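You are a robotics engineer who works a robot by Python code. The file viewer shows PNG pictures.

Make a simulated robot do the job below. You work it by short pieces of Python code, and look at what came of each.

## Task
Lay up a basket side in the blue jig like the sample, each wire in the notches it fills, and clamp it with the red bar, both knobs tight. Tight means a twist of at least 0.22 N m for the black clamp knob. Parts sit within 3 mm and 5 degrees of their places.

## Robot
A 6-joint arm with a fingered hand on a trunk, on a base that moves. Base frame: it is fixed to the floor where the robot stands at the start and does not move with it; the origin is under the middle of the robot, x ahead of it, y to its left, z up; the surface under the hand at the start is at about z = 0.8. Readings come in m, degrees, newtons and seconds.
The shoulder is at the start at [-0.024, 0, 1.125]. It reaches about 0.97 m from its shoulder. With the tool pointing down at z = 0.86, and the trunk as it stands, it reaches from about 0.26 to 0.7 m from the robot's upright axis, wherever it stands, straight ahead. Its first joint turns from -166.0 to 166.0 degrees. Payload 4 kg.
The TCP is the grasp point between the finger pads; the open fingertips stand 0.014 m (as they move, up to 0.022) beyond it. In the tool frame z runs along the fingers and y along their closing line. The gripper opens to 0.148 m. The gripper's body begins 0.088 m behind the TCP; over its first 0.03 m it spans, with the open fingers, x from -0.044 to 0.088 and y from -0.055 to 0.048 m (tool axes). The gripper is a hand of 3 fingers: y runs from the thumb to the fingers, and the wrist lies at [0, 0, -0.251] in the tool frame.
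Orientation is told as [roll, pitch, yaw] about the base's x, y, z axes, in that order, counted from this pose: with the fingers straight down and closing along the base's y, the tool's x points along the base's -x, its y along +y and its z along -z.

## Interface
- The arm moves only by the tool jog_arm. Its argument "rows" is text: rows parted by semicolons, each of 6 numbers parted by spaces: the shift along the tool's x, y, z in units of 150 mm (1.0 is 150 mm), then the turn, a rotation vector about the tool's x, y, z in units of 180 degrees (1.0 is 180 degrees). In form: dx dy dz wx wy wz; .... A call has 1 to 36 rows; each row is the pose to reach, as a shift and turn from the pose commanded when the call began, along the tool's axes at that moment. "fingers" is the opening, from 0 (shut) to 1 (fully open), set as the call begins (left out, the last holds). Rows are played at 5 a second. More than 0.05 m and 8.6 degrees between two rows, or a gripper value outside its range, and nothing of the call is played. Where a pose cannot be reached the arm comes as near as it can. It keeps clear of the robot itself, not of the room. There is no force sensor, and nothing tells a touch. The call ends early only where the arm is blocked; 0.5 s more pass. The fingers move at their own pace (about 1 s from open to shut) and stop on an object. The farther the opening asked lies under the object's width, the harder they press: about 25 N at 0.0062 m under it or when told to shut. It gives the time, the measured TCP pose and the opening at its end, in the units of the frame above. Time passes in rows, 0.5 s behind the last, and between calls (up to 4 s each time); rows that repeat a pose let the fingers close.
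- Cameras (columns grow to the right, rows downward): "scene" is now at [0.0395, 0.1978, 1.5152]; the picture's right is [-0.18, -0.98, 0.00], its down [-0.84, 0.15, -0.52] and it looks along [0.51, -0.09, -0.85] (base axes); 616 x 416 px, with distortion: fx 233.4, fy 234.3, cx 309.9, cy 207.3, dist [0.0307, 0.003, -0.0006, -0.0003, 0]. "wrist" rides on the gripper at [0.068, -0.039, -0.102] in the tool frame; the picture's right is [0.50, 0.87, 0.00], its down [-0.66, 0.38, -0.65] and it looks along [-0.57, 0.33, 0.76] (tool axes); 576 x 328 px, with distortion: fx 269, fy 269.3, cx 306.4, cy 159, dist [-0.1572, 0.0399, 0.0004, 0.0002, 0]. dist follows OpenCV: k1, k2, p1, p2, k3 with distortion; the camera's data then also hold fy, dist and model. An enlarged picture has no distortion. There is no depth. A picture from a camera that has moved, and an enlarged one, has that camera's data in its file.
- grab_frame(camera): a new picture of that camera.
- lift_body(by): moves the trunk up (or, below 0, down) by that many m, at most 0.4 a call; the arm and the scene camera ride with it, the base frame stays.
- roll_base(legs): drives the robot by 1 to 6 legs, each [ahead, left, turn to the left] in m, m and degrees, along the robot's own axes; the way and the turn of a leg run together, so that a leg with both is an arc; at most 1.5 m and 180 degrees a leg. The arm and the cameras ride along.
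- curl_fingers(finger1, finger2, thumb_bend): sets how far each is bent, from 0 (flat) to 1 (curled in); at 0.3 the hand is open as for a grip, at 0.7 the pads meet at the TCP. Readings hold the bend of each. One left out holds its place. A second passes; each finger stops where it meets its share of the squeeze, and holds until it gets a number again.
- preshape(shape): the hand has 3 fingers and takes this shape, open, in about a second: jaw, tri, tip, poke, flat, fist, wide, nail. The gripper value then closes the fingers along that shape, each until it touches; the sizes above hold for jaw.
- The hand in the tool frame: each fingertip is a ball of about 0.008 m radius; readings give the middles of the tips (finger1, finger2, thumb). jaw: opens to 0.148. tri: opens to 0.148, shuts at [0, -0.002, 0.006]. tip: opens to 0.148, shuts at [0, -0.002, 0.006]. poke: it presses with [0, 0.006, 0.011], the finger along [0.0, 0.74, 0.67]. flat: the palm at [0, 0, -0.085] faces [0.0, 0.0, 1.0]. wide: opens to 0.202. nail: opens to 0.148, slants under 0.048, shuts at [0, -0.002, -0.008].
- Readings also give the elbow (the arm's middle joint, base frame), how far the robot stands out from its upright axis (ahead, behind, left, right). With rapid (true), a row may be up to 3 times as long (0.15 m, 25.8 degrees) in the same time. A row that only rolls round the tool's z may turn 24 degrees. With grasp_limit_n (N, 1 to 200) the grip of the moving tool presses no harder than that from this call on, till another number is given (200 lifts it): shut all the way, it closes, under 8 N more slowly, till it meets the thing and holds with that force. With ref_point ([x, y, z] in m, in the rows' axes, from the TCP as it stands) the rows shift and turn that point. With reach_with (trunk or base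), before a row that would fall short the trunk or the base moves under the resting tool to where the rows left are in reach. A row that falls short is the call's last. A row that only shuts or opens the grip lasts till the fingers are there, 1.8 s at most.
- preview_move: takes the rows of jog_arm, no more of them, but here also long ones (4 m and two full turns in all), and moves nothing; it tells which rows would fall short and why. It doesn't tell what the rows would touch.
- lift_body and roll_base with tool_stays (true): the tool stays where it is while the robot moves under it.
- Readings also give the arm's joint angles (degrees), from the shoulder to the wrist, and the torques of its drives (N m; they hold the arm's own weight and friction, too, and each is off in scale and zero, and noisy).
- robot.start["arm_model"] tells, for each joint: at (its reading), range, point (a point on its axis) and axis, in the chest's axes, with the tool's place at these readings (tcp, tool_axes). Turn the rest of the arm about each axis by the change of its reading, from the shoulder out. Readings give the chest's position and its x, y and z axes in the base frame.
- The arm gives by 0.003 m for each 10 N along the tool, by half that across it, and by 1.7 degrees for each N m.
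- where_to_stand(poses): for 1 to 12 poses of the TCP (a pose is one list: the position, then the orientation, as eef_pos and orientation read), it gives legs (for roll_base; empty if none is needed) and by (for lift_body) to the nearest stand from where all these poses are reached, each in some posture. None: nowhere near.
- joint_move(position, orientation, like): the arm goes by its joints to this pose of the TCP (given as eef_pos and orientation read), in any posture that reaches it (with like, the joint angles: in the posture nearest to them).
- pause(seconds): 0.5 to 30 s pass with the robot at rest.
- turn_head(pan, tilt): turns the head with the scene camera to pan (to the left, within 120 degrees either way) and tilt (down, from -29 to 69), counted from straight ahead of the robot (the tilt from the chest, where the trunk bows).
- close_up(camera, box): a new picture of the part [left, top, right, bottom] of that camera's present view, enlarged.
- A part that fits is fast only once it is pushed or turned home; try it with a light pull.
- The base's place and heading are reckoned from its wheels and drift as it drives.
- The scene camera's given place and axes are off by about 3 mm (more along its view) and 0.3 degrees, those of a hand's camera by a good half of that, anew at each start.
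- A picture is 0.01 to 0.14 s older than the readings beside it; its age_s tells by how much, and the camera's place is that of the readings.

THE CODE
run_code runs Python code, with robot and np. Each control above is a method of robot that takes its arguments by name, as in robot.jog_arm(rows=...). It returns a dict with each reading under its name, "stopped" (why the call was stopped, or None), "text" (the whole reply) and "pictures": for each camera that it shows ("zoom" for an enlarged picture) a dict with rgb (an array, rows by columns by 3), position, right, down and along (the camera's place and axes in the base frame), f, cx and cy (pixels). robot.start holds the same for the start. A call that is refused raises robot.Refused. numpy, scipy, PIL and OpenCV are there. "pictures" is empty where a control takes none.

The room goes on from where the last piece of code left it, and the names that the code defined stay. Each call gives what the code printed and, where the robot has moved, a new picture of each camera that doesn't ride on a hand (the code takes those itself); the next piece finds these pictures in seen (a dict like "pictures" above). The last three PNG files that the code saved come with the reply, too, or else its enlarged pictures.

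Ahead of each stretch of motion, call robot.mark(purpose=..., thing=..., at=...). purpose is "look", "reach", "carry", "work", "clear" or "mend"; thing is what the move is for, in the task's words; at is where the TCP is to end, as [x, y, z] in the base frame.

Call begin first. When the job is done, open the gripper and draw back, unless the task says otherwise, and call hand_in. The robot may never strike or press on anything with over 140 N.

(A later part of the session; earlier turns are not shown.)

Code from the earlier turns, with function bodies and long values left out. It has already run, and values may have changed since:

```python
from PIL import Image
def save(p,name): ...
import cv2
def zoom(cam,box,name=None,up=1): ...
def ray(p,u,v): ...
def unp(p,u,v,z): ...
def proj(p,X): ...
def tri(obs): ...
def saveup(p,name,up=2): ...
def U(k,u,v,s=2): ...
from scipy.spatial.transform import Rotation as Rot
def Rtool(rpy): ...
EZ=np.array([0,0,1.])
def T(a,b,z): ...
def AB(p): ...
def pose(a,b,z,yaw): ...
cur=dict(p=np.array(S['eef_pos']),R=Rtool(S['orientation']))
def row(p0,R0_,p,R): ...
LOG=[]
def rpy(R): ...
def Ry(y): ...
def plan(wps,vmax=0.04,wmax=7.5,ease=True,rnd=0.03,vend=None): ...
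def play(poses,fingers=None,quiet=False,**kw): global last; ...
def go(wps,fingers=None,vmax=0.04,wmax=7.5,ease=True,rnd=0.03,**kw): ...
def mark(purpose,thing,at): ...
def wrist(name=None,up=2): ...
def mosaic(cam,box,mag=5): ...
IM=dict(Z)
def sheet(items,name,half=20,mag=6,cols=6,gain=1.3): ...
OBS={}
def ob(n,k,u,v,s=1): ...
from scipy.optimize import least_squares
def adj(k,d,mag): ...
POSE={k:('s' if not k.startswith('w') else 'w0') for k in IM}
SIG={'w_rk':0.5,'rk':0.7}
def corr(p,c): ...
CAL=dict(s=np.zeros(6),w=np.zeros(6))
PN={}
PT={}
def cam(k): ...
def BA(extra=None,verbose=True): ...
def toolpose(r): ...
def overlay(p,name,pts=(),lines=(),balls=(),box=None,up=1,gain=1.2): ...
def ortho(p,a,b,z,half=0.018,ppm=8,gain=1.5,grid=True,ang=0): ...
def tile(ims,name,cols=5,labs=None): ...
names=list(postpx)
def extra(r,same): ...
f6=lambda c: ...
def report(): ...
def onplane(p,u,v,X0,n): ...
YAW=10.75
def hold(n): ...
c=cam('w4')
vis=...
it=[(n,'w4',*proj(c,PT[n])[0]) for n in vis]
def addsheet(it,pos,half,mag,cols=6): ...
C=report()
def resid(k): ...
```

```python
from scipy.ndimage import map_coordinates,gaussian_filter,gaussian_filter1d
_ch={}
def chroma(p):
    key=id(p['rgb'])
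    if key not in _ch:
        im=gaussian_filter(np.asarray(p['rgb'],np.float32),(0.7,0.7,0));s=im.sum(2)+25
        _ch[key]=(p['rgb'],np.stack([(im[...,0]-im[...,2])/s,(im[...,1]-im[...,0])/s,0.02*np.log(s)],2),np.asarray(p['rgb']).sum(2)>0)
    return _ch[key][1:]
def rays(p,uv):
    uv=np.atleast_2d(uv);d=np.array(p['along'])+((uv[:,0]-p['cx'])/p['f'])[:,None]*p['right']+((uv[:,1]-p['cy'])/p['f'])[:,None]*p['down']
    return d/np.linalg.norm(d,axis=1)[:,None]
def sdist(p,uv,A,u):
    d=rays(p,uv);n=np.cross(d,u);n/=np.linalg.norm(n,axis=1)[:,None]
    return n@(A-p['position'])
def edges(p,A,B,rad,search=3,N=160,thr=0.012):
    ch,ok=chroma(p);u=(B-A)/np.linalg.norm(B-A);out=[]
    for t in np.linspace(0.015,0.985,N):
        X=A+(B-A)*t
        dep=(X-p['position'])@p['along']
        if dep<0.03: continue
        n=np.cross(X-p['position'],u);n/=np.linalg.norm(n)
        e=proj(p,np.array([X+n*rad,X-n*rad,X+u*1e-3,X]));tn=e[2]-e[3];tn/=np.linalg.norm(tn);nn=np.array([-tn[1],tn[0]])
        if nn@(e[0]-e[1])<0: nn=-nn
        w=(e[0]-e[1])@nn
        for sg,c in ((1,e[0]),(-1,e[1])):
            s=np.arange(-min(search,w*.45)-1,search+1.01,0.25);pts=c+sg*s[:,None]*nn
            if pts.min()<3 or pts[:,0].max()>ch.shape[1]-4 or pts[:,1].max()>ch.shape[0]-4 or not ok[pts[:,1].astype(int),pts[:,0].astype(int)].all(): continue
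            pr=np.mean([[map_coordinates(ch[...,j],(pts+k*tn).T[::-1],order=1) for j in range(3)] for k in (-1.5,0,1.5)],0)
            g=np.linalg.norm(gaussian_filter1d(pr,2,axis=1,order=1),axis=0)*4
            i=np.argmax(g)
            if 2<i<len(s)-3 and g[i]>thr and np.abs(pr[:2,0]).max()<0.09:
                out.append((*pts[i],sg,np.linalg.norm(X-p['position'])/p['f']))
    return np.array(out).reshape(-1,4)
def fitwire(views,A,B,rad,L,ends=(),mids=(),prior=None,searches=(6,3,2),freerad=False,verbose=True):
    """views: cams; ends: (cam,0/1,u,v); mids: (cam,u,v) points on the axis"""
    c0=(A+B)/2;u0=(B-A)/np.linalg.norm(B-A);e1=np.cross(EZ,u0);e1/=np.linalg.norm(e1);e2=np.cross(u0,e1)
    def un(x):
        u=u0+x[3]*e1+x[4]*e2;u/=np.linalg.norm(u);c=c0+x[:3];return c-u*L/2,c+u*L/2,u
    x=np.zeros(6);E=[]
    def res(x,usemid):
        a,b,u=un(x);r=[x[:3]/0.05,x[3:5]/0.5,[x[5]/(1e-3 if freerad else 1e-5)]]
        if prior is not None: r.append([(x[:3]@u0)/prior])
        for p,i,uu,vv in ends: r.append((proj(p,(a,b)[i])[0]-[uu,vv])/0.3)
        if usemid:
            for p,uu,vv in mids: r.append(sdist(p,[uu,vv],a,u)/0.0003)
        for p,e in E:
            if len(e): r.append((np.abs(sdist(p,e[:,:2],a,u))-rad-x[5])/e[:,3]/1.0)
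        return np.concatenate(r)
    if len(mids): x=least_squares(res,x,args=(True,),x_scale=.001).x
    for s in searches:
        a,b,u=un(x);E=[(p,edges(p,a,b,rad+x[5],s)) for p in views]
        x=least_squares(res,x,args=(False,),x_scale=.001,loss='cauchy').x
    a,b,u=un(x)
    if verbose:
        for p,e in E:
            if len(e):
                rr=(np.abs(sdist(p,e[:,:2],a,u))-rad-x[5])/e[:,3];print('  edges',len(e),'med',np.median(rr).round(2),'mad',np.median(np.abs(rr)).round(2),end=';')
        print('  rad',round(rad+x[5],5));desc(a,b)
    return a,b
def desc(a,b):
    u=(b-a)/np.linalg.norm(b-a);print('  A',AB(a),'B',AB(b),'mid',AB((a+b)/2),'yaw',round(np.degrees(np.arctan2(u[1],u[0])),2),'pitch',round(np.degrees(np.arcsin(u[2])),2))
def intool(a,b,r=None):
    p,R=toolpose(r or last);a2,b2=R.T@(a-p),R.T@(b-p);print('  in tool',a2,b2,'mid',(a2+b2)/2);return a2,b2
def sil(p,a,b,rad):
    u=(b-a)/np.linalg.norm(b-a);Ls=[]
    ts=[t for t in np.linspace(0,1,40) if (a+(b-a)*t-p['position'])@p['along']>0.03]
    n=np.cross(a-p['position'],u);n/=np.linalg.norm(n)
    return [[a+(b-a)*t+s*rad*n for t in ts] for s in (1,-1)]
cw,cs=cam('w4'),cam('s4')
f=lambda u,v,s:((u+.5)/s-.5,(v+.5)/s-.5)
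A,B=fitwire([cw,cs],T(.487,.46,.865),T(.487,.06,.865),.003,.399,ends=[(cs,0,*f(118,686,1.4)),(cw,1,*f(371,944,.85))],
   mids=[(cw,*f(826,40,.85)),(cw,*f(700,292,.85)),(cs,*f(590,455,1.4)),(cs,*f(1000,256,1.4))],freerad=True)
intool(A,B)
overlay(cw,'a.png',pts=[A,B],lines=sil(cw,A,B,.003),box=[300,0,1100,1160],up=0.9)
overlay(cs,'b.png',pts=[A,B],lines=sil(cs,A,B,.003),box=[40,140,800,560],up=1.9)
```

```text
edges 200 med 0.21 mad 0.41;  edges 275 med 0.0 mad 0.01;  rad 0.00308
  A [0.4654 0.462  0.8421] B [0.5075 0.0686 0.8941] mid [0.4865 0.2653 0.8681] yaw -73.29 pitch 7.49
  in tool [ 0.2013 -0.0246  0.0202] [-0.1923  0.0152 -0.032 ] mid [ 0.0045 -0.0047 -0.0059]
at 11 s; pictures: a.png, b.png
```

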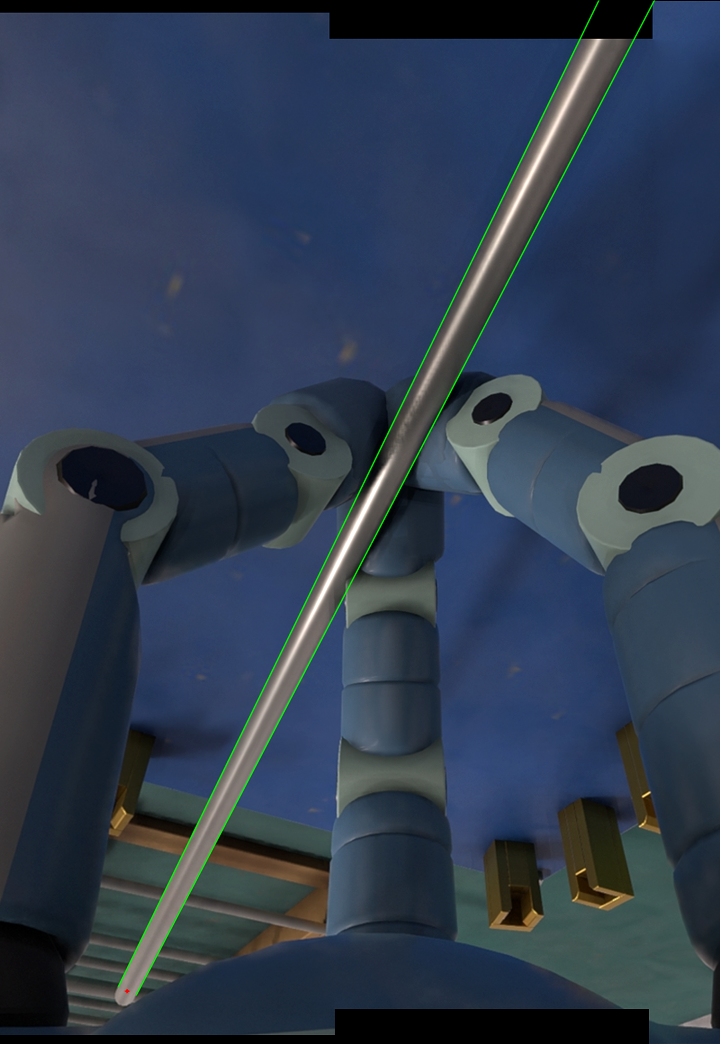

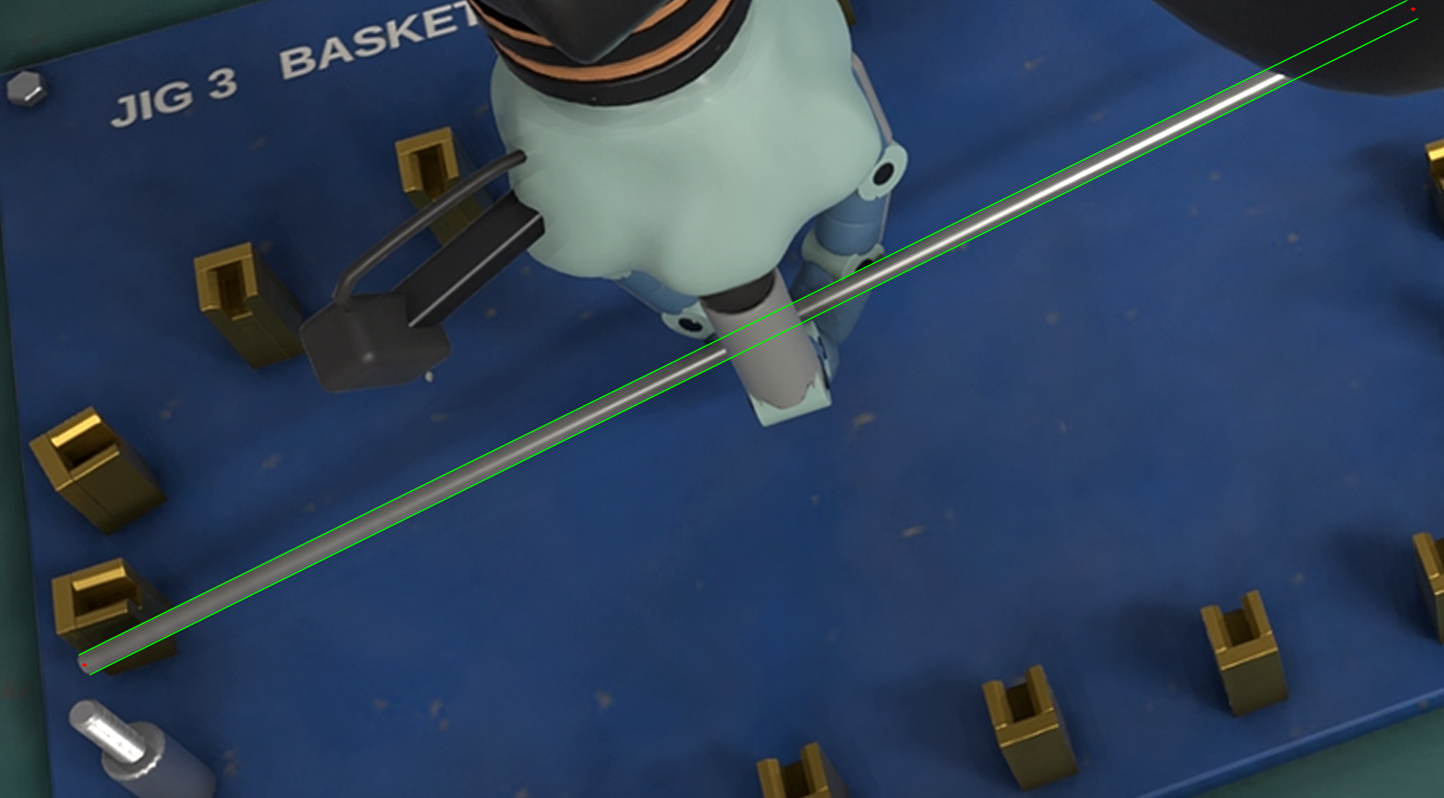

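```python
def campose_tool(k,r):
    c=cam(k);p,R=toolpose(r);q=dict(c);q['position']=R.T@(c['position']-p)
    for a in ['right','down','along']: q[a]=R.T@c[a]
    return q
rs={'w1':LOG[0]['r'],'w2':LOG[1]['r'],'w3':LOG[3]['r'],'w4':LOG[4]['r']}
caps={'w1':(.55,(481,258),(289,353)),'w2':(.9,(476,392),(239,437)),'w3':(1.1,(377,478),(127,534)),'w4':(.85,(542,414),(350,451))}
for k,(s,d,m) in caps.items():
    q=campose_tool(k,rs[k])
    D=onplane(q,d[0]/s,d[1]/s,np.array([.0105,0,0]),np.array([1.,0,0]));Mm=onplane(q,m[0]/s,m[1]/s,np.array([.0125,0,0]),np.array([1.,0,0]))
    t=np.array(rs[k]['fingertips'][2])
    print(k,'tip',t,'distal',D,'mid',Mm,'slant',np.degrees(np.arctan2(t[1]-D[1],t[2]-D[2])).round(1),'len',np.linalg.norm((t-D)[1:]).round(4))
ims=[]
for k in ['w1','w2','w3','w4']:
    q=campose_tool(k,rs[k]);t=np.array(rs[k]['fingertips'][2])
    g=(np.arange(360)-180)/6000
    X=np.array([0,t[1]-.008,t[2]-.012])+g[:,None,None]*np.array([0,0,1.])+g[None,:,None]*np.array([0,1.,0])
    uv=proj(q,X.reshape(-1,3)).reshape(360,360,2).astype(np.float32)
    im=(cv2.remap(q['rgb'],uv[...,0],uv[...,1],cv2.INTER_CUBIC)*1.6).clip(0,255).astype(np.uint8)
    cv2.circle(im,(180+48,180+72),48,(255,255,0),1);ims.append(Image.fromarray(im))
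tile(ims,'a.png',4)
overlay(cam('w3'),'b.png',box=[270,330,680,640],up=3.2,gain=1.6)
overlay(cam('w4'),'c.png',box=[550,380,940,680],up=3.2,gain=2)
```

```text
w1 tip [-0.0004 -0.059   0.0061] distal [ 0.0105 -0.0609 -0.0194] mid [ 0.0125 -0.0679 -0.0524] slant 4.2 len 0.0256
w2 tip [ 0.0004 -0.0232  0.0039] distal [ 0.0105 -0.0354 -0.0202] mid [ 0.0125 -0.0553 -0.0467] slant 26.9 len 0.027
w3 tip [ 0.0007 -0.0121  0.0062] distal [ 0.0105 -0.0237 -0.0165] mid [ 0.0125 -0.0447 -0.0429] slant 27.0 len 0.0255
w4 tip [ 0.0002 -0.0066  0.0041] distal [ 0.0105 -0.0224 -0.0172] mid [ 0.0125 -0.0445 -0.0425] slant 36.6 len 0.0265
at 11 s; pictures: a.png, b.png, c.png
```

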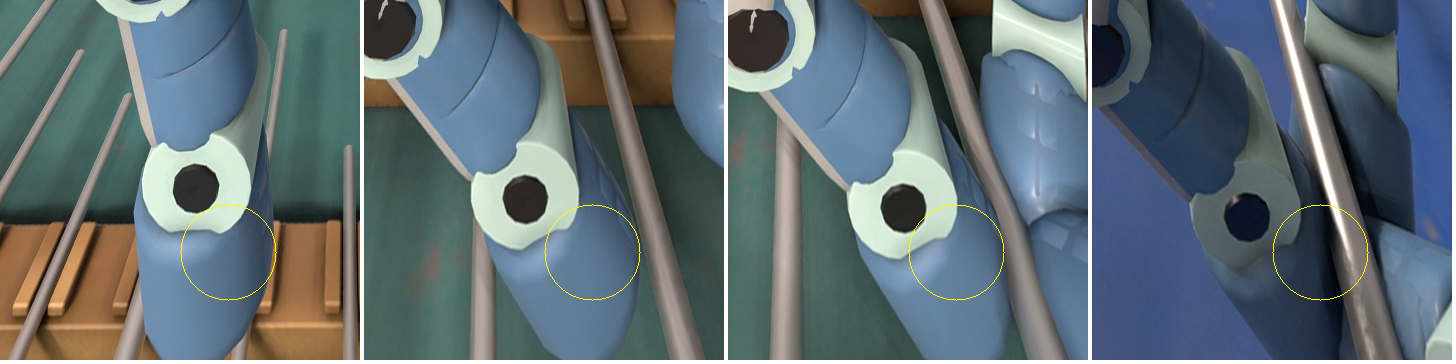

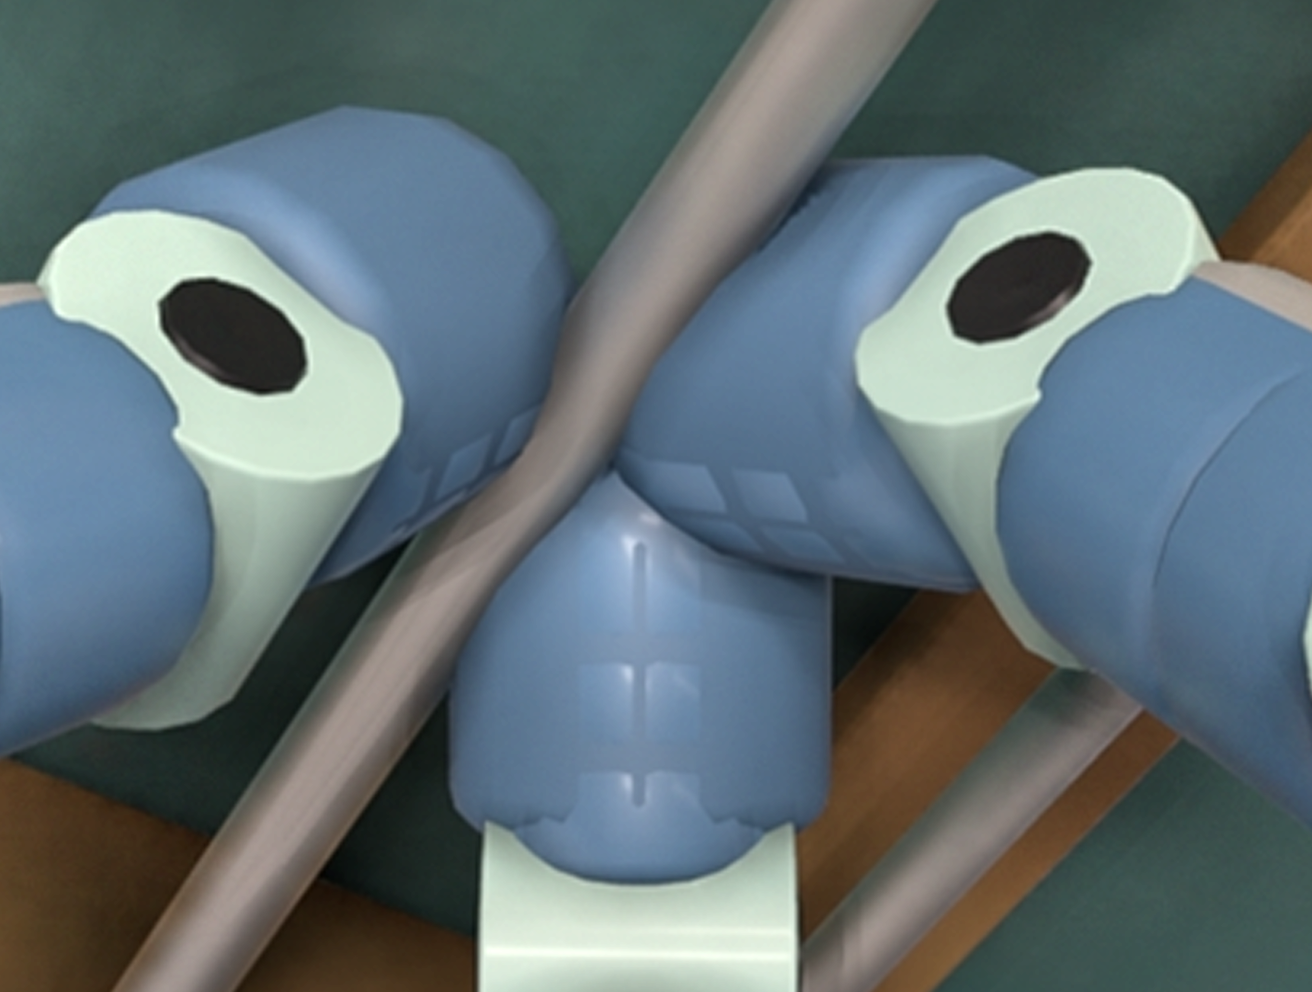

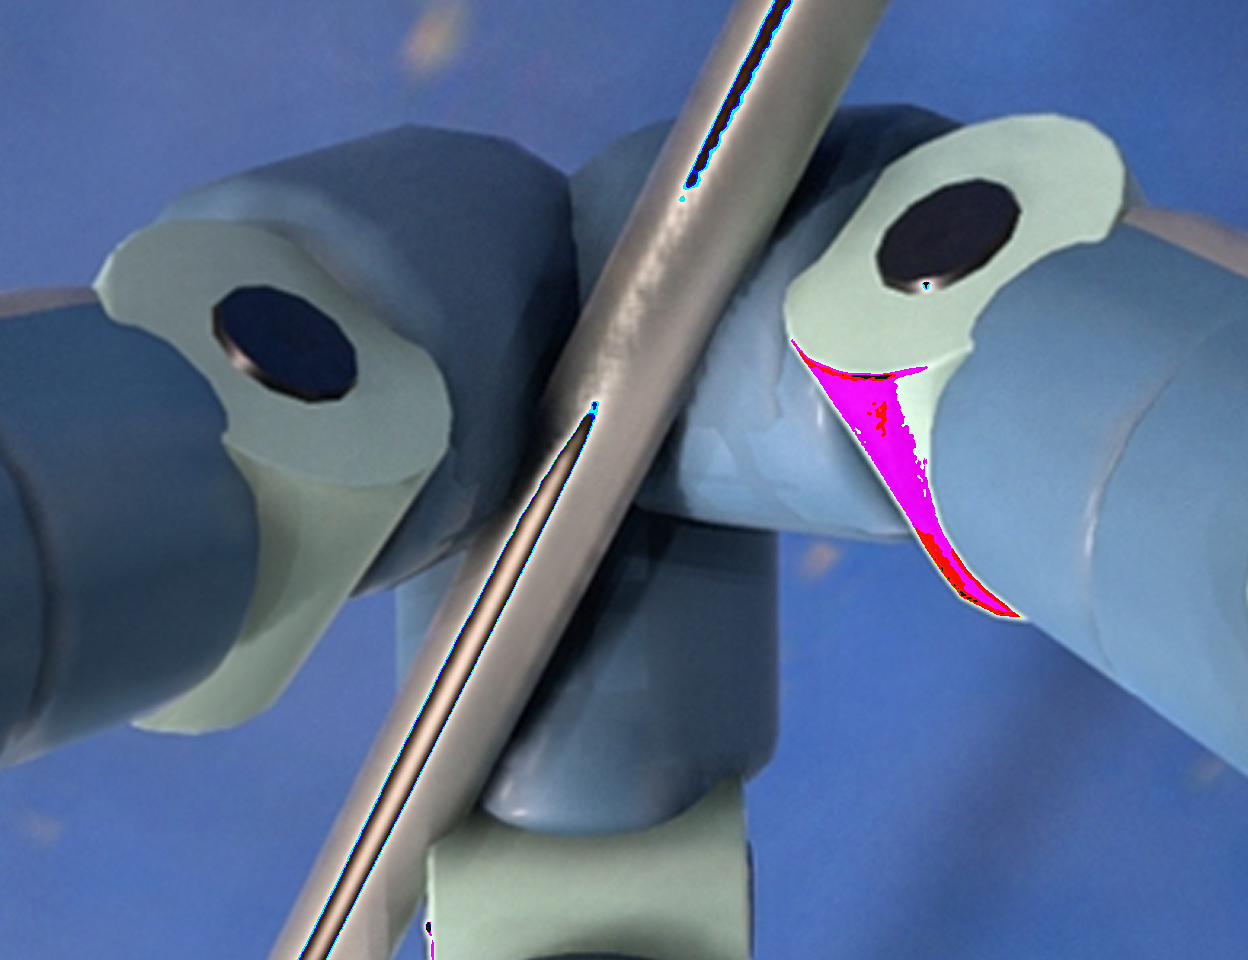

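```python
def xform(A,B,A2,B2):
    u=(B-A)/np.linalg.norm(B-A);v=(B2-A2)/np.linalg.norm(B2-A2)
    ya=np.arctan2(u[0]*v[1]-u[1]*v[0],u[0]*v[0]+u[1]*v[1]);Rz=Rot.from_rotvec(EZ*ya).as_matrix();u2=Rz@u
    ax=np.cross(u2,v);s=np.linalg.norm(ax);Q=(Rot.from_rotvec(ax/s*np.arcsin(s)).as_matrix() if s>1e-9 else np.eye(3))@Rz
    c,c2=(A+B)/2,(A2+B2)/2
    return c2+Q@(cur['p']-c),Q@cur['R']
def seat(n1,n2,z,L):
    c=(C[n1]+C[n2])/2;u=C[n2]-C[n1];u[2]=0;u/=np.linalg.norm(u);c=np.array([c[0],c[1],z]);return c-u*L/2,c+u*L/2
tA,tB=seat('LmL','LmR',.858,.399)
m1=(A.copy(),B.copy());m1[0][2]=m1[1][2]=.868
hA,hB=intool(A,B)
r=go([xform(A,B,*m1),xform(A,B,tA,tB)],vmax=0.008,wmax=2.0,rnd=0.006)
print(r['fingertips'])
def look(tag,sbox,wbox=[190,0,400,328],wmag=3,smag=6):
    IM['w'+tag]=mosaic('wrist',wbox,wmag);POSE['w'+tag]='w'+tag
    IM['s'+tag]=mosaic('scene',sbox,smag);POSE['s'+tag]='s'
    return cam('w'+tag),cam('s'+tag)
def held(hA,hB,r=None):
    p,R=toolpose(r or last);return p+R@hA,p+R@hB
cw,cs=look('5',[165,185,320,265])
A,B=held(hA,hB);desc(A,B)
overlay(cw,'a.png',pts=[A,B],lines=sil(cw,A,B,.003),up=0.9)
overlay(cs,'b.png',pts=[A,B],lines=sil(cs,A,B,.003),up=1.5)
```

```text
in tool [ 0.2013 -0.0246  0.0202] [-0.1923  0.0152 -0.032 ] mid [ 0.0045 -0.0047 -0.0059]
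t 13.1 n 9 stop None abz [0.4883 0.2577 0.8521] ori [-0.9, 7.7, -84.9] err mm [0.  0.2 0.7] deg [0.24 0.14 0.37] open 0.0025 tq [-1.63, -18.23, 0.23, -4.6, 0.16, -0.27, 0.07]
[[0.0046, 0.001, 0.0039], [-0.0051, 0.0019, 0.0051], [0.0002, -0.0066, 0.0041]]
  A [0.4829 0.4613 0.8595] B [0.4853 0.0623 0.8578] mid [0.4841 0.2618 0.8586] yaw -79.05 pitch -0.24
at 13 s; pictures: scene, a.png, b.png
```

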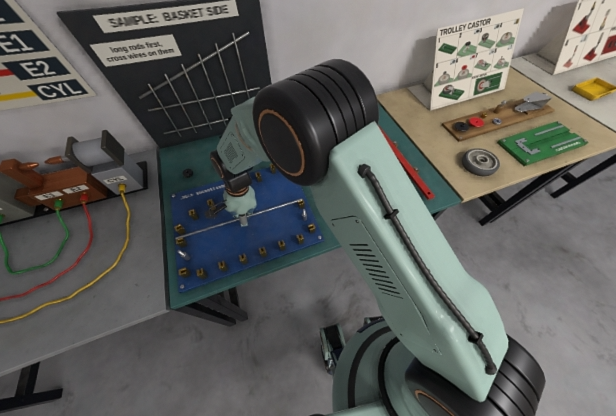

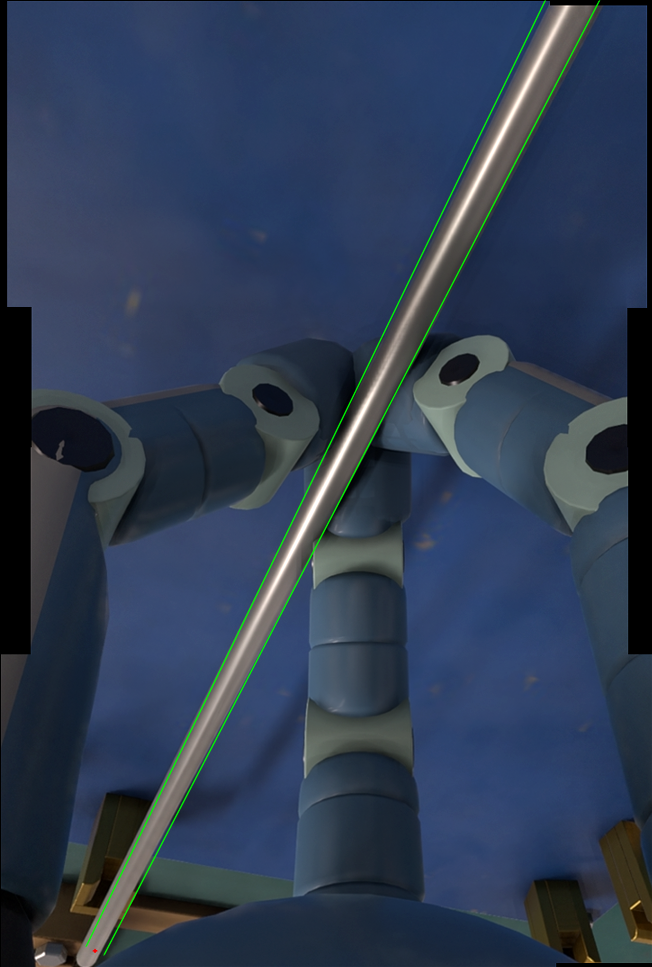

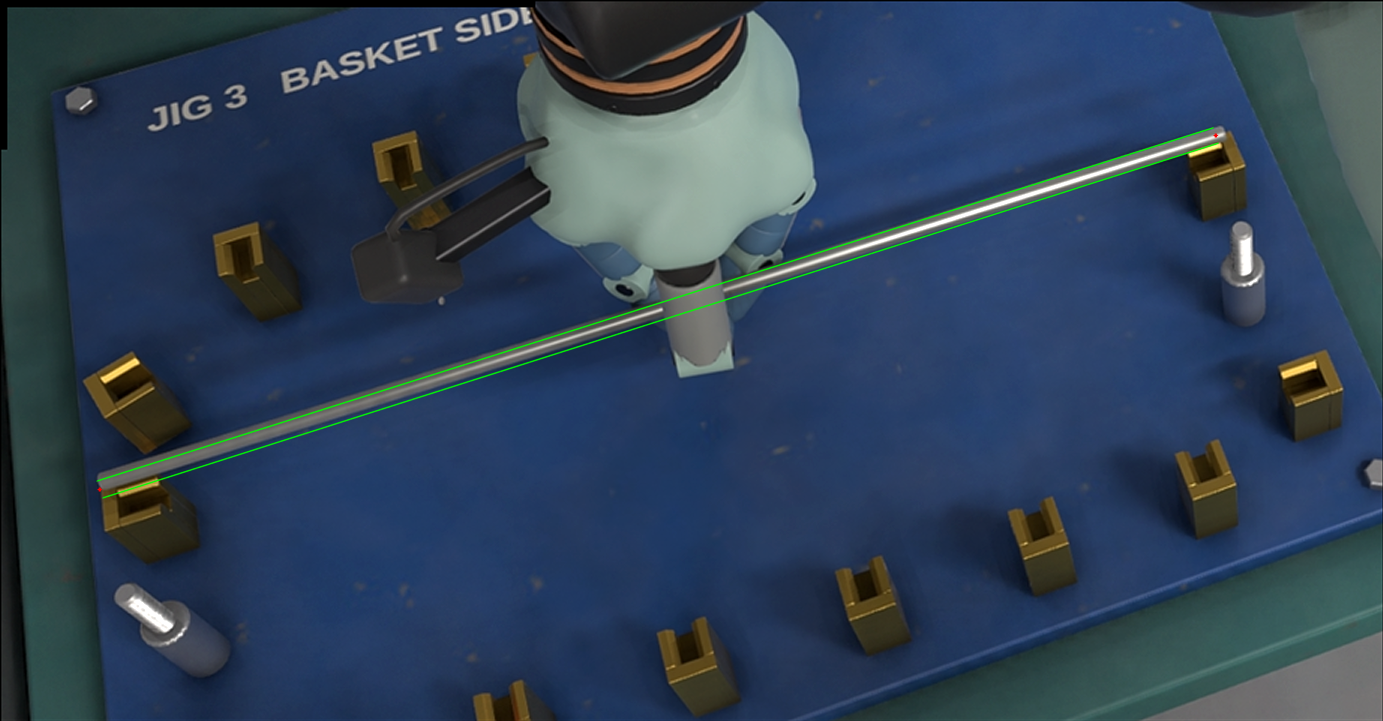

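```python
def rimpts(p,E,u,rad):
    n=np.cross(E-p['position'],u);n/=np.linalg.norm(n);m=np.cross(n,u)
    return proj(p,np.array([E+m*rad*.9,E-m*rad*.9,E,E+u*1e-3]))
def endedge(p,E,u,rad,search=12):
    ch,ok=chroma(p);q=rimpts(p,E,u,rad);t=q[3]-q[2];t/=np.linalg.norm(t);nn=np.array([-t[1],t[0]])
    s0=max((q[0]-q[2])@t,(q[1]-q[2])@t);s=s0+np.arange(-search,search,.25);pts=q[2]+s[:,None]*t
    if pts.min()<3 or pts[:,0].max()>ch.shape[1]-4 or pts[:,1].max()>ch.shape[0]-4 or not ok[pts[:,1].astype(int),pts[:,0].astype(int)].all(): return None
    pr=np.mean([[map_coordinates(ch[...,j],(pts+k*nn).T[::-1],order=1) for j in range(3)] for k in (-1,0,1)],0)
    g=np.linalg.norm(gaussian_filter1d(pr,2,axis=1,order=1),axis=0)
    i=np.argmax(g>0.55*g.max())
    while i<len(g)-1 and g[i+1]>g[i]: i+=1
    return pts[i]
def endshift(p,E,u,rad,px):
    """how far the end really lies beyond E along u"""
    def f(s):
        q=rimpts(p,E+u*s,u,rad);t=q[3]-q[2];t/=np.linalg.norm(t);return max((q[0]-px)@t,(q[1]-px)@t)
    s=0
    for _ in range(4): s-=f(s)/((f(s+1e-4)-f(s))/1e-4)
    return s
def measure(cw,cs,A,B,rad,L,use,searches=(8,4,2),name='c.png'):
    """use: list of (cam,0/1) ends that are visible"""
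    A,B=fitwire([c for c in (cw,cs) if c is not None],A,B,rad+.00008,L,prior=1e-4,searches=searches,verbose=False)
    u=(B-A)/np.linalg.norm(B-A);sh=[];it=[]
    for p,i in use:
        E,d=((A,-u),(B,u))[i];px=endedge(p,E,d,rad)
        if px is None: continue
        s=endshift(p,E,d,rad,px);sh.append(s*(1 if i else -1));it.append(('%s end%d %.1f'%(p['cam'],i,s*1e3),p,*px))
    print('  end shifts along A->B mm',np.round(np.array(sh)*1e3,2))
    if sh: A=A+u*np.mean(sh);B=B+u*np.mean(sh)
    A,B=fitwire([c for c in (cw,cs) if c is not None],A,B,rad+.00008,L,prior=1e-4,searches=(2,))
    if it and name: sheet(it,name,half=24,mag=6,cols=4)
    return A,B
A,B=measure(cw,cs,A,B,.003,.399,[(cs,0),(cs,1)]);hA,hB=intool(A,B)
desc(tA,tB)
overlay(cw,'a.png',pts=[A,B]+[PT[n] for n in PT if '.' in n and n[-1] in 'lr' and n[:3] in('LmR','LtR','F5.')],lines=sil(cw,A,B,.003),box=[0,800,720,1075],up=2)
```

```text
end shifts along A->B mm [1.27 4.77]
  edges 211 med -0.13 mad 0.37;  edges 303 med 0.34 mad 0.34;  rad 0.00301
  A [0.4841 0.4582 0.8615] B [0.4828 0.0592 0.8618] mid [0.4834 0.2587 0.8617] yaw -79.6 pitch 0.04
  in tool [ 0.1987 -0.0231  0.0177] [-0.195   0.0129 -0.0364] mid [ 0.0019 -0.0051 -0.0093]
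  A [0.4846 0.4599 0.858 ] B [0.4857 0.0609 0.858 ] mid [0.4851 0.2604 0.858 ] yaw -79.25 pitch 0.0
at 13 s; pictures: c.png, a.png
```

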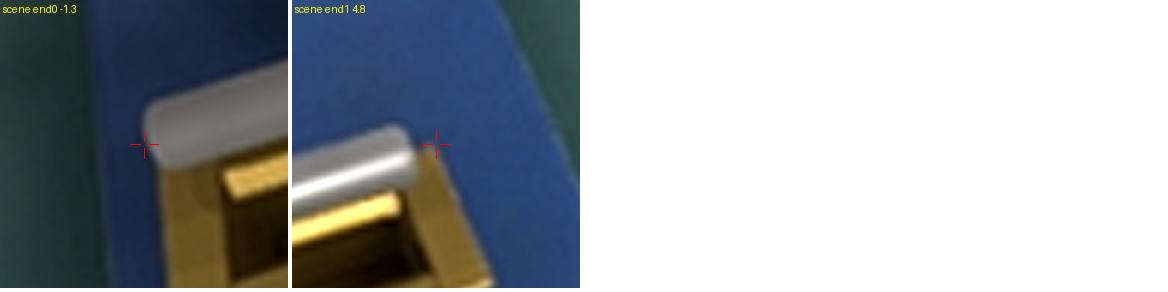

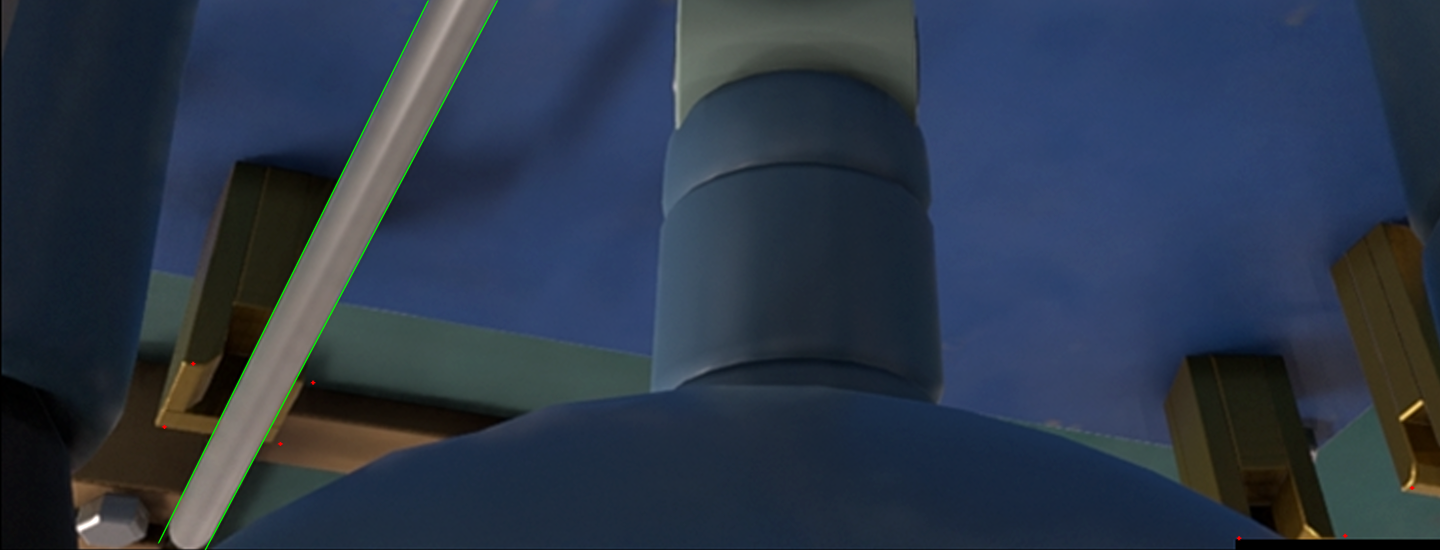

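```python
ZPL=0.8135
def postbox(n):
    c=C[n]
    if n[0] in 'NF': u=C['F'+n[1]]-C['N'+n[1]];w=.016
    else: u=C[n[:2]+'L']-C[n[:2]+'R'];w=.019 if n[1]=='t' else .017
    u=np.array([u[0],u[1],0]);u/=np.linalg.norm(u);v=np.cross(EZ,u);l=.0185
    top=[c+sx*l/2*u+sy*w/2*v for sx,sy in((1,1),(1,-1),(-1,-1),(-1,1))]
    return np.array(top+[[t[0],t[1],ZPL] for t in top])
def postedges(p,search):
    ch,ok=chroma(p);H,W=ok.shape;out=[]
    for n in names:
        X=postbox(n)
        if ((X-p['position'])@p['along']).min()<0.04: continue
        uv=proj(p,X)
        if uv[:,0].max()<0 or uv[:,0].min()>W or uv[:,1].max()<0 or uv[:,1].min()>H: continue
        h=cv2.convexHull(uv.astype(np.float32),returnPoints=False).ravel();cen=uv.mean(0)
        for i,j in zip(h,np.roll(h,-1)):
            if i>3 and j>3: continue
            t=uv[j]-uv[i];Ln=np.linalg.norm(t)
            if Ln<8: continue
            t/=Ln;nn=np.array([-t[1],t[0]]);nn*=np.sign(nn@(uv[i]-cen))
            for f in np.linspace(.15,.85,int(min(7,max(2,Ln/8)))):
                Y=X[i]*(1-f)+X[j]*f;c=proj(p,Y)[0];s=np.arange(-search-2,search+2.01,.25);pts=c+s[:,None]*nn
                if pts.min()<3 or pts[:,0].max()>W-4 or pts[:,1].max()>H-4 or not ok[pts[:,1].astype(int),pts[:,0].astype(int)].all(): continue
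                pr=np.mean([map_coordinates(ch[...,0],(pts+k*t).T[::-1],order=1) for k in (-1,0,1)],0)
                g=-gaussian_filter1d(pr,2,order=1);k=np.argmax(g)
                if 7<k<len(s)-8 and pr[k-8]>0.05 and pr[k+8]<0.0: out.append((*Y,*pts[k],*nn))
    return np.array(out).reshape(-1,7)
def register(k,sig=(.0006,.2),searches=(9,4,3),verbose=True):
    g=POSE[k]
    if g=='s': g=POSE[k]='s_'+k
    x=np.zeros(6);sc=np.array([sig[0]]*3+[np.radians(sig[1])]*3)
    for s in searches:
        PN[g]=x;E=postedges(cam(k),s)
        if len(E)<6: print('few edges',len(E));break
        def res(x):
            PN[g]=x;return np.r_[x/sc,((proj(cam(k),E[:,:3])-E[:,3:5])*E[:,5:]).sum(1)/1.2]
        o=least_squares(res,x,x_scale=.001,loss='cauchy');x=o.x;PN[g]=x
    if verbose and len(E)>=6: print('  reg',k,len(E),f6(x),'med',np.median(o.fun[6:]*1.2).round(2),'mad',np.median(np.abs(o.fun[6:]*1.2)).round(2))
    return cam(k)
def endedge(p,E,u,rad,search=12):
    ch,ok=chroma(p);q=rimpts(p,E,u,rad);t=q[3]-q[2];t/=np.linalg.norm(t);nn=np.array([-t[1],t[0]])
    s0=max((q[0]-q[2])@t,(q[1]-q[2])@t);s=s0+np.arange(-search,search,.25);pts=q[2]+s[:,None]*t
    if pts.min()<3 or pts[:,0].max()>ch.shape[1]-4 or pts[:,1].max()>ch.shape[0]-4 or not ok[pts[:,1].astype(int),pts[:,0].astype(int)].all(): return None
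    pr=np.mean([[map_coordinates(ch[...,j],(pts+k*nn).T[::-1],order=1) for j in range(2)] for k in (-1,0,1)],0)
    d=np.linalg.norm(pr-pr[:,:8].mean(1,keepdims=True),axis=0)
    if d.max()<0.06: return None
    i=np.argmax(d>0.055);return pts[i]
IM['w5']=mosaic('wrist',[0,0,576,328],3)
for k in ['w4','w2']:
    keep=PN[POSE[k]].copy();register(k);print('   BA had',f6(keep));PN[POSE[k]]=keep
cw=register('w5');cs=register('s5',(.0003,.03))
A,B=measure(cw,cs,A,B,.003,.399,[(cs,0),(cs,1)]);hA,hB=intool(A,B)
fitwire([cw],A,B,.003,.399,prior=1e-4,searches=(2,));fitwire([cw,cs],A,B,.003,.399,prior=1e-4,searches=(2,),freerad=True)
desc(tA,tB)
overlay(cw,'a.png',pts=[A,B]+[x for n in names for x in postbox(n) if (x-cw['position'])@cw['along']>.04],lines=sil(cw,A,B,.003),up=.75,gain=1.6)
```

```text
reg w4 122 [-0.82  0.38 -0.14  0.15  0.12  0.01] med 0.72 mad 0.73
   BA had [ 0.02  0.03 -0.08  0.05 -0.03  0.03]
  reg w2 59 [ 0.05  0.02  0.03  0.    0.01 -0.01] med 0.5 mad 0.5
   BA had [-0.13 -0.12 -0.12 -0.02  0.    0.01]
  reg w5 117 [ 0.46  0.06 -0.72  0.11  0.1  -0.08] med 0.2 mad 0.34
  reg s5 113 [ 0.03  0.03  0.23 -0.    0.01  0.  ] med 0.02 mad 0.25
  end shifts along A->B mm [-1.27  1.83]
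  edges 215 med 0.0 mad 0.44;  edges 304 med 0.22 mad 0.23;  rad 0.00308
  A [0.4845 0.458  0.8607] B [0.4844 0.059  0.8589] mid [0.4845 0.2585 0.8598] yaw -79.41 pitch -0.26
  in tool [ 0.1984 -0.0227  0.0185] [-0.1955  0.0146 -0.0335] mid [ 0.0014 -0.004  -0.0075]
  edges 215 med -0.04 mad 0.3;  rad 0.003
  A [0.4864 0.4578 0.854 ] B [0.4819 0.0591 0.8679] mid [0.4841 0.2584 0.861 ] yaw -80.04 pitch 2.0
  edges 215 med -0.06 mad 0.39;  edges 304 med 0.11 mad 0.12;  rad 0.00307
  A [0.4845 0.458  0.8607] B [0.4844 0.059  0.8589] mid [0.4845 0.2585 0.8598] yaw -79.41 pitch -0.26
  A [0.4846 0.4599 0.858 ] B [0.4857 0.0609 0.858 ] mid [0.4851 0.2604 0.858 ] yaw -79.25 pitch 0.0
at 13 s; pictures: c.png, a.png
```

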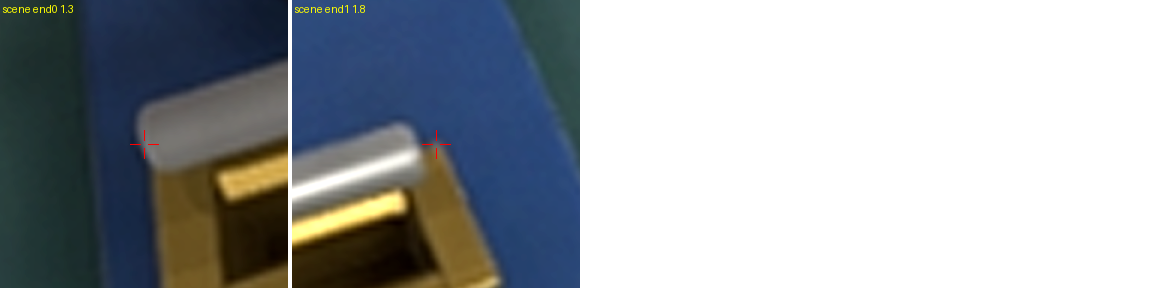

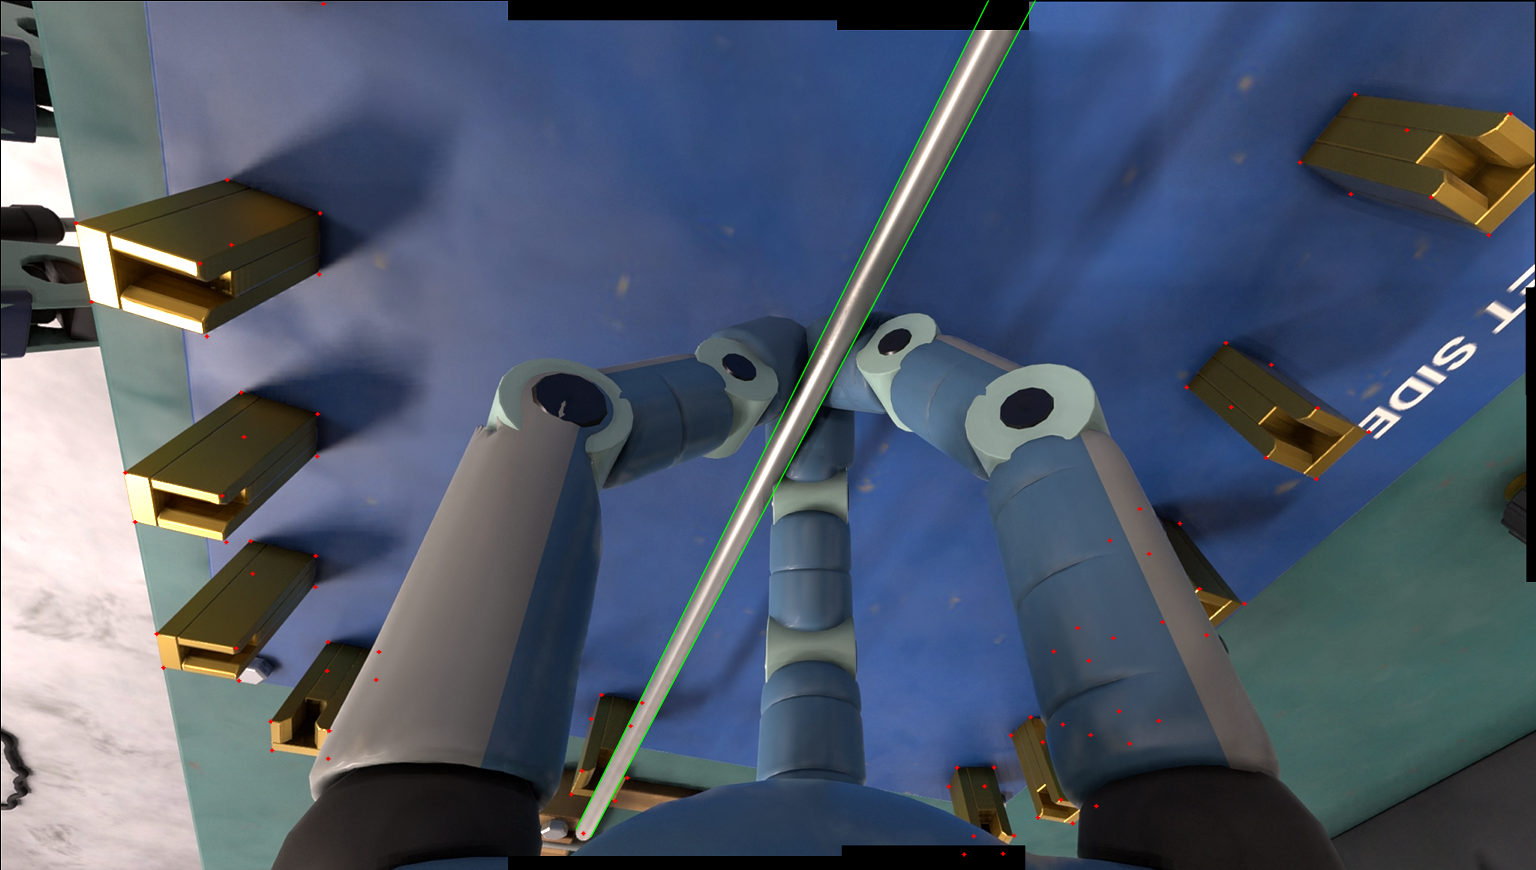

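```python
u=(B-A)/np.linalg.norm(B-A);A=A-u*.0009;B=B-u*.0009
r=go([xform(A,B,*seat('LmL','LmR',.851,.399)),xform(A,B,*seat('LmL','LmR',.8372,.399))],vmax=0.005,rnd=0.003)
IM['s6']=mosaic('scene',[165,185,320,265],6);POSE['s6']='s';cs=register('s6',(.0003,.03))
tA,tB=seat('LmL','LmR',.8375,.399)
overlay(cs,'b.png',pts=[tA,tB],up=1.5)
sheet([(n,cs,*proj(cs,C[n])[0]) for n in ['LmL','LmR']],'c.png',half=36,mag=7,cols=2)
```

```text
t 14.7 n 7 stop None abz [0.4885 0.2582 0.8303] ori [-0.9, 7.2, -85.0] err mm [-0.4 -0.3  1.4] deg [-0.01  0.14  0.11] open 0.0025 tq [-2.3, -18.39, 0.06, -4.0, 0.08, -0.15, 0.15]
  reg s6 127 [ 0.04  0.02  0.19 -0.    0.01 -0.  ] med 0.0 mad 0.25
at 15 s; pictures: scene, b.png, c.png
```

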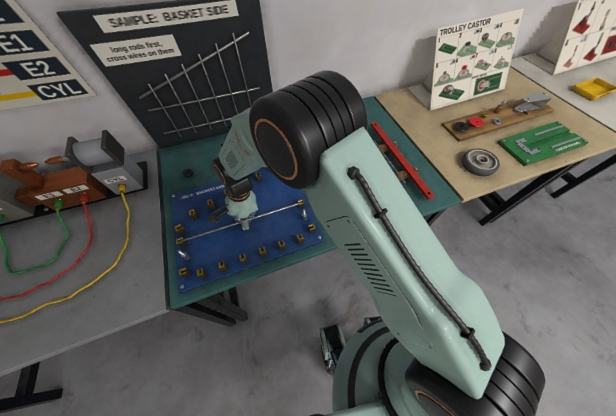

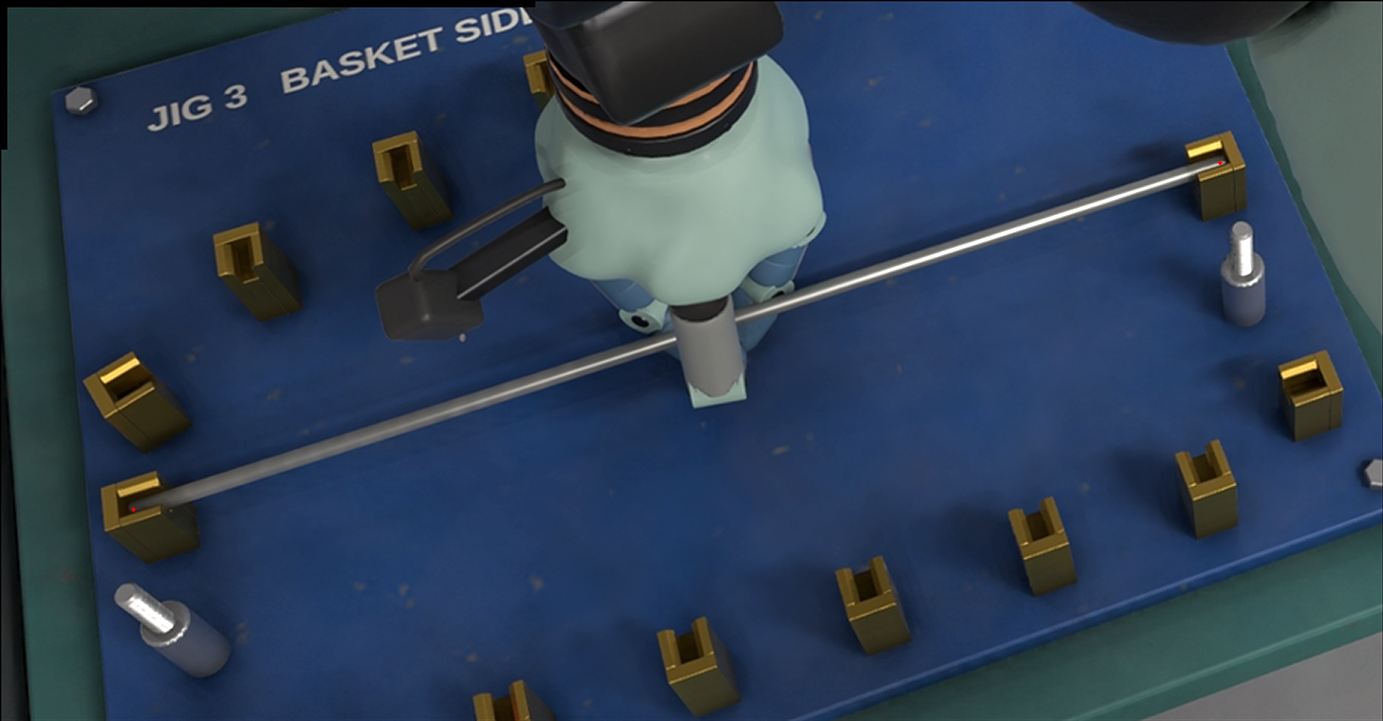

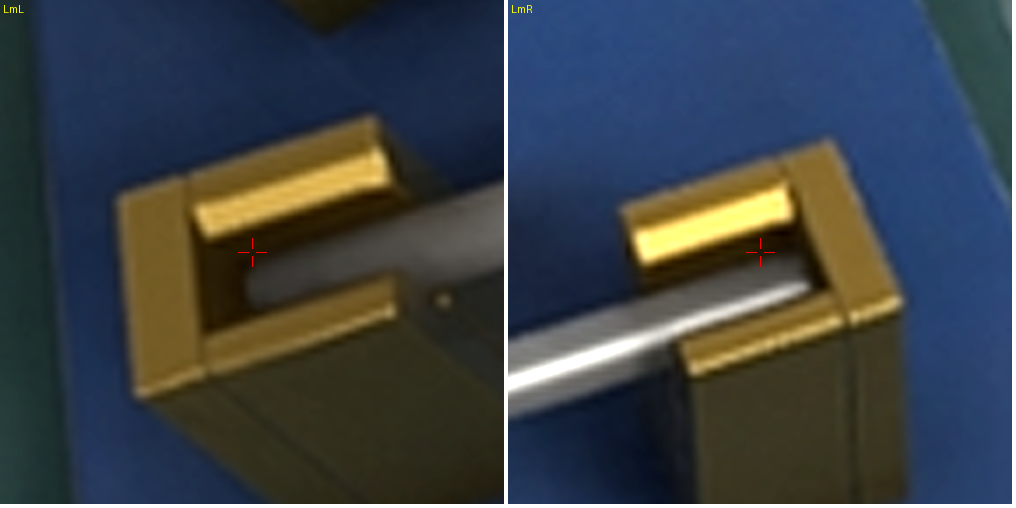

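```python
mark('clear','long rod',cur['p']+[0,0,.05])
p0,R0c=cur['p'].copy(),cur['R'].copy()
r=play(hold(2)+[(p0+[0,0,.006],R0c),(p0+[0,0,.02],R0c),(p0+[0,0,.045],R0c)],fingers=0.21)
mark('reach','second long rod',T(.5558,-.290,.833))
r=go([(T(.495,.22,.905),Ry(-70)),(T(.5558,-.27,.90),Ry(YAW)),(T(.5558,-.290,.858),Ry(YAW))],vmax=0.042,wmax=7.5,rnd=0.04)
print(r['fingertips'],r['bend'])
r=robot.curl_fingers(finger1=0.57,finger2=0.57,thumb_bend=0.655);last=r
print(r['fingertips'],r['bend'],r['opening'],r['time'])
IM['w7']=mosaic('wrist',[130,0,480,300],2.5);POSE['w7']='w7'
p,R=toolpose(last);tips=[p+R@np.array(t) for t in last['fingertips']]
overlay(cam('w7'),'a.png',pts=list(PT[n] for n in PT if n[0] in 'fr'),balls=[(t,.008) for t in tips],lines=[[PT['n7']*.7+PT['f7']*.3,PT['f7']]],up=1.2)
```

```text
t 16.8 n 5 stop None abz [0.4905 0.2605 0.8729] ori [-0.8, 7.2, -85.0] err mm [ 1.5  2.  -1. ] deg [0.   0.04 0.1 ] open 0.0302 tq [-1.65, -17.33, 0.15, -5.29, 0.14, -0.08, 0.11]
t 20.9 n 18 stop None abz [ 0.5579 -0.289   0.8586] ori [0.0, 0.0, 10.7] err mm [2.1 1.  0.6] deg [ 0.    0.   -0.05] open 0.0302 tq [0.13, -20.79, 0.04, -5.57, -0.21, -0.2, 0.15]
[[0.0219, 0.0121, 0.0063], [-0.0198, 0.0122, 0.006], [-0.0002, -0.0232, 0.0062]] [0.62, 0.61, 0.62]
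[[0.0293, 0.017, 0.0061], [-0.0292, 0.0168, 0.006], [0.0001, -0.017, 0.0057]] [0.56, 0.56, 0.65] 0.0301 21.8
at 22 s; pictures: scene, a.png
```

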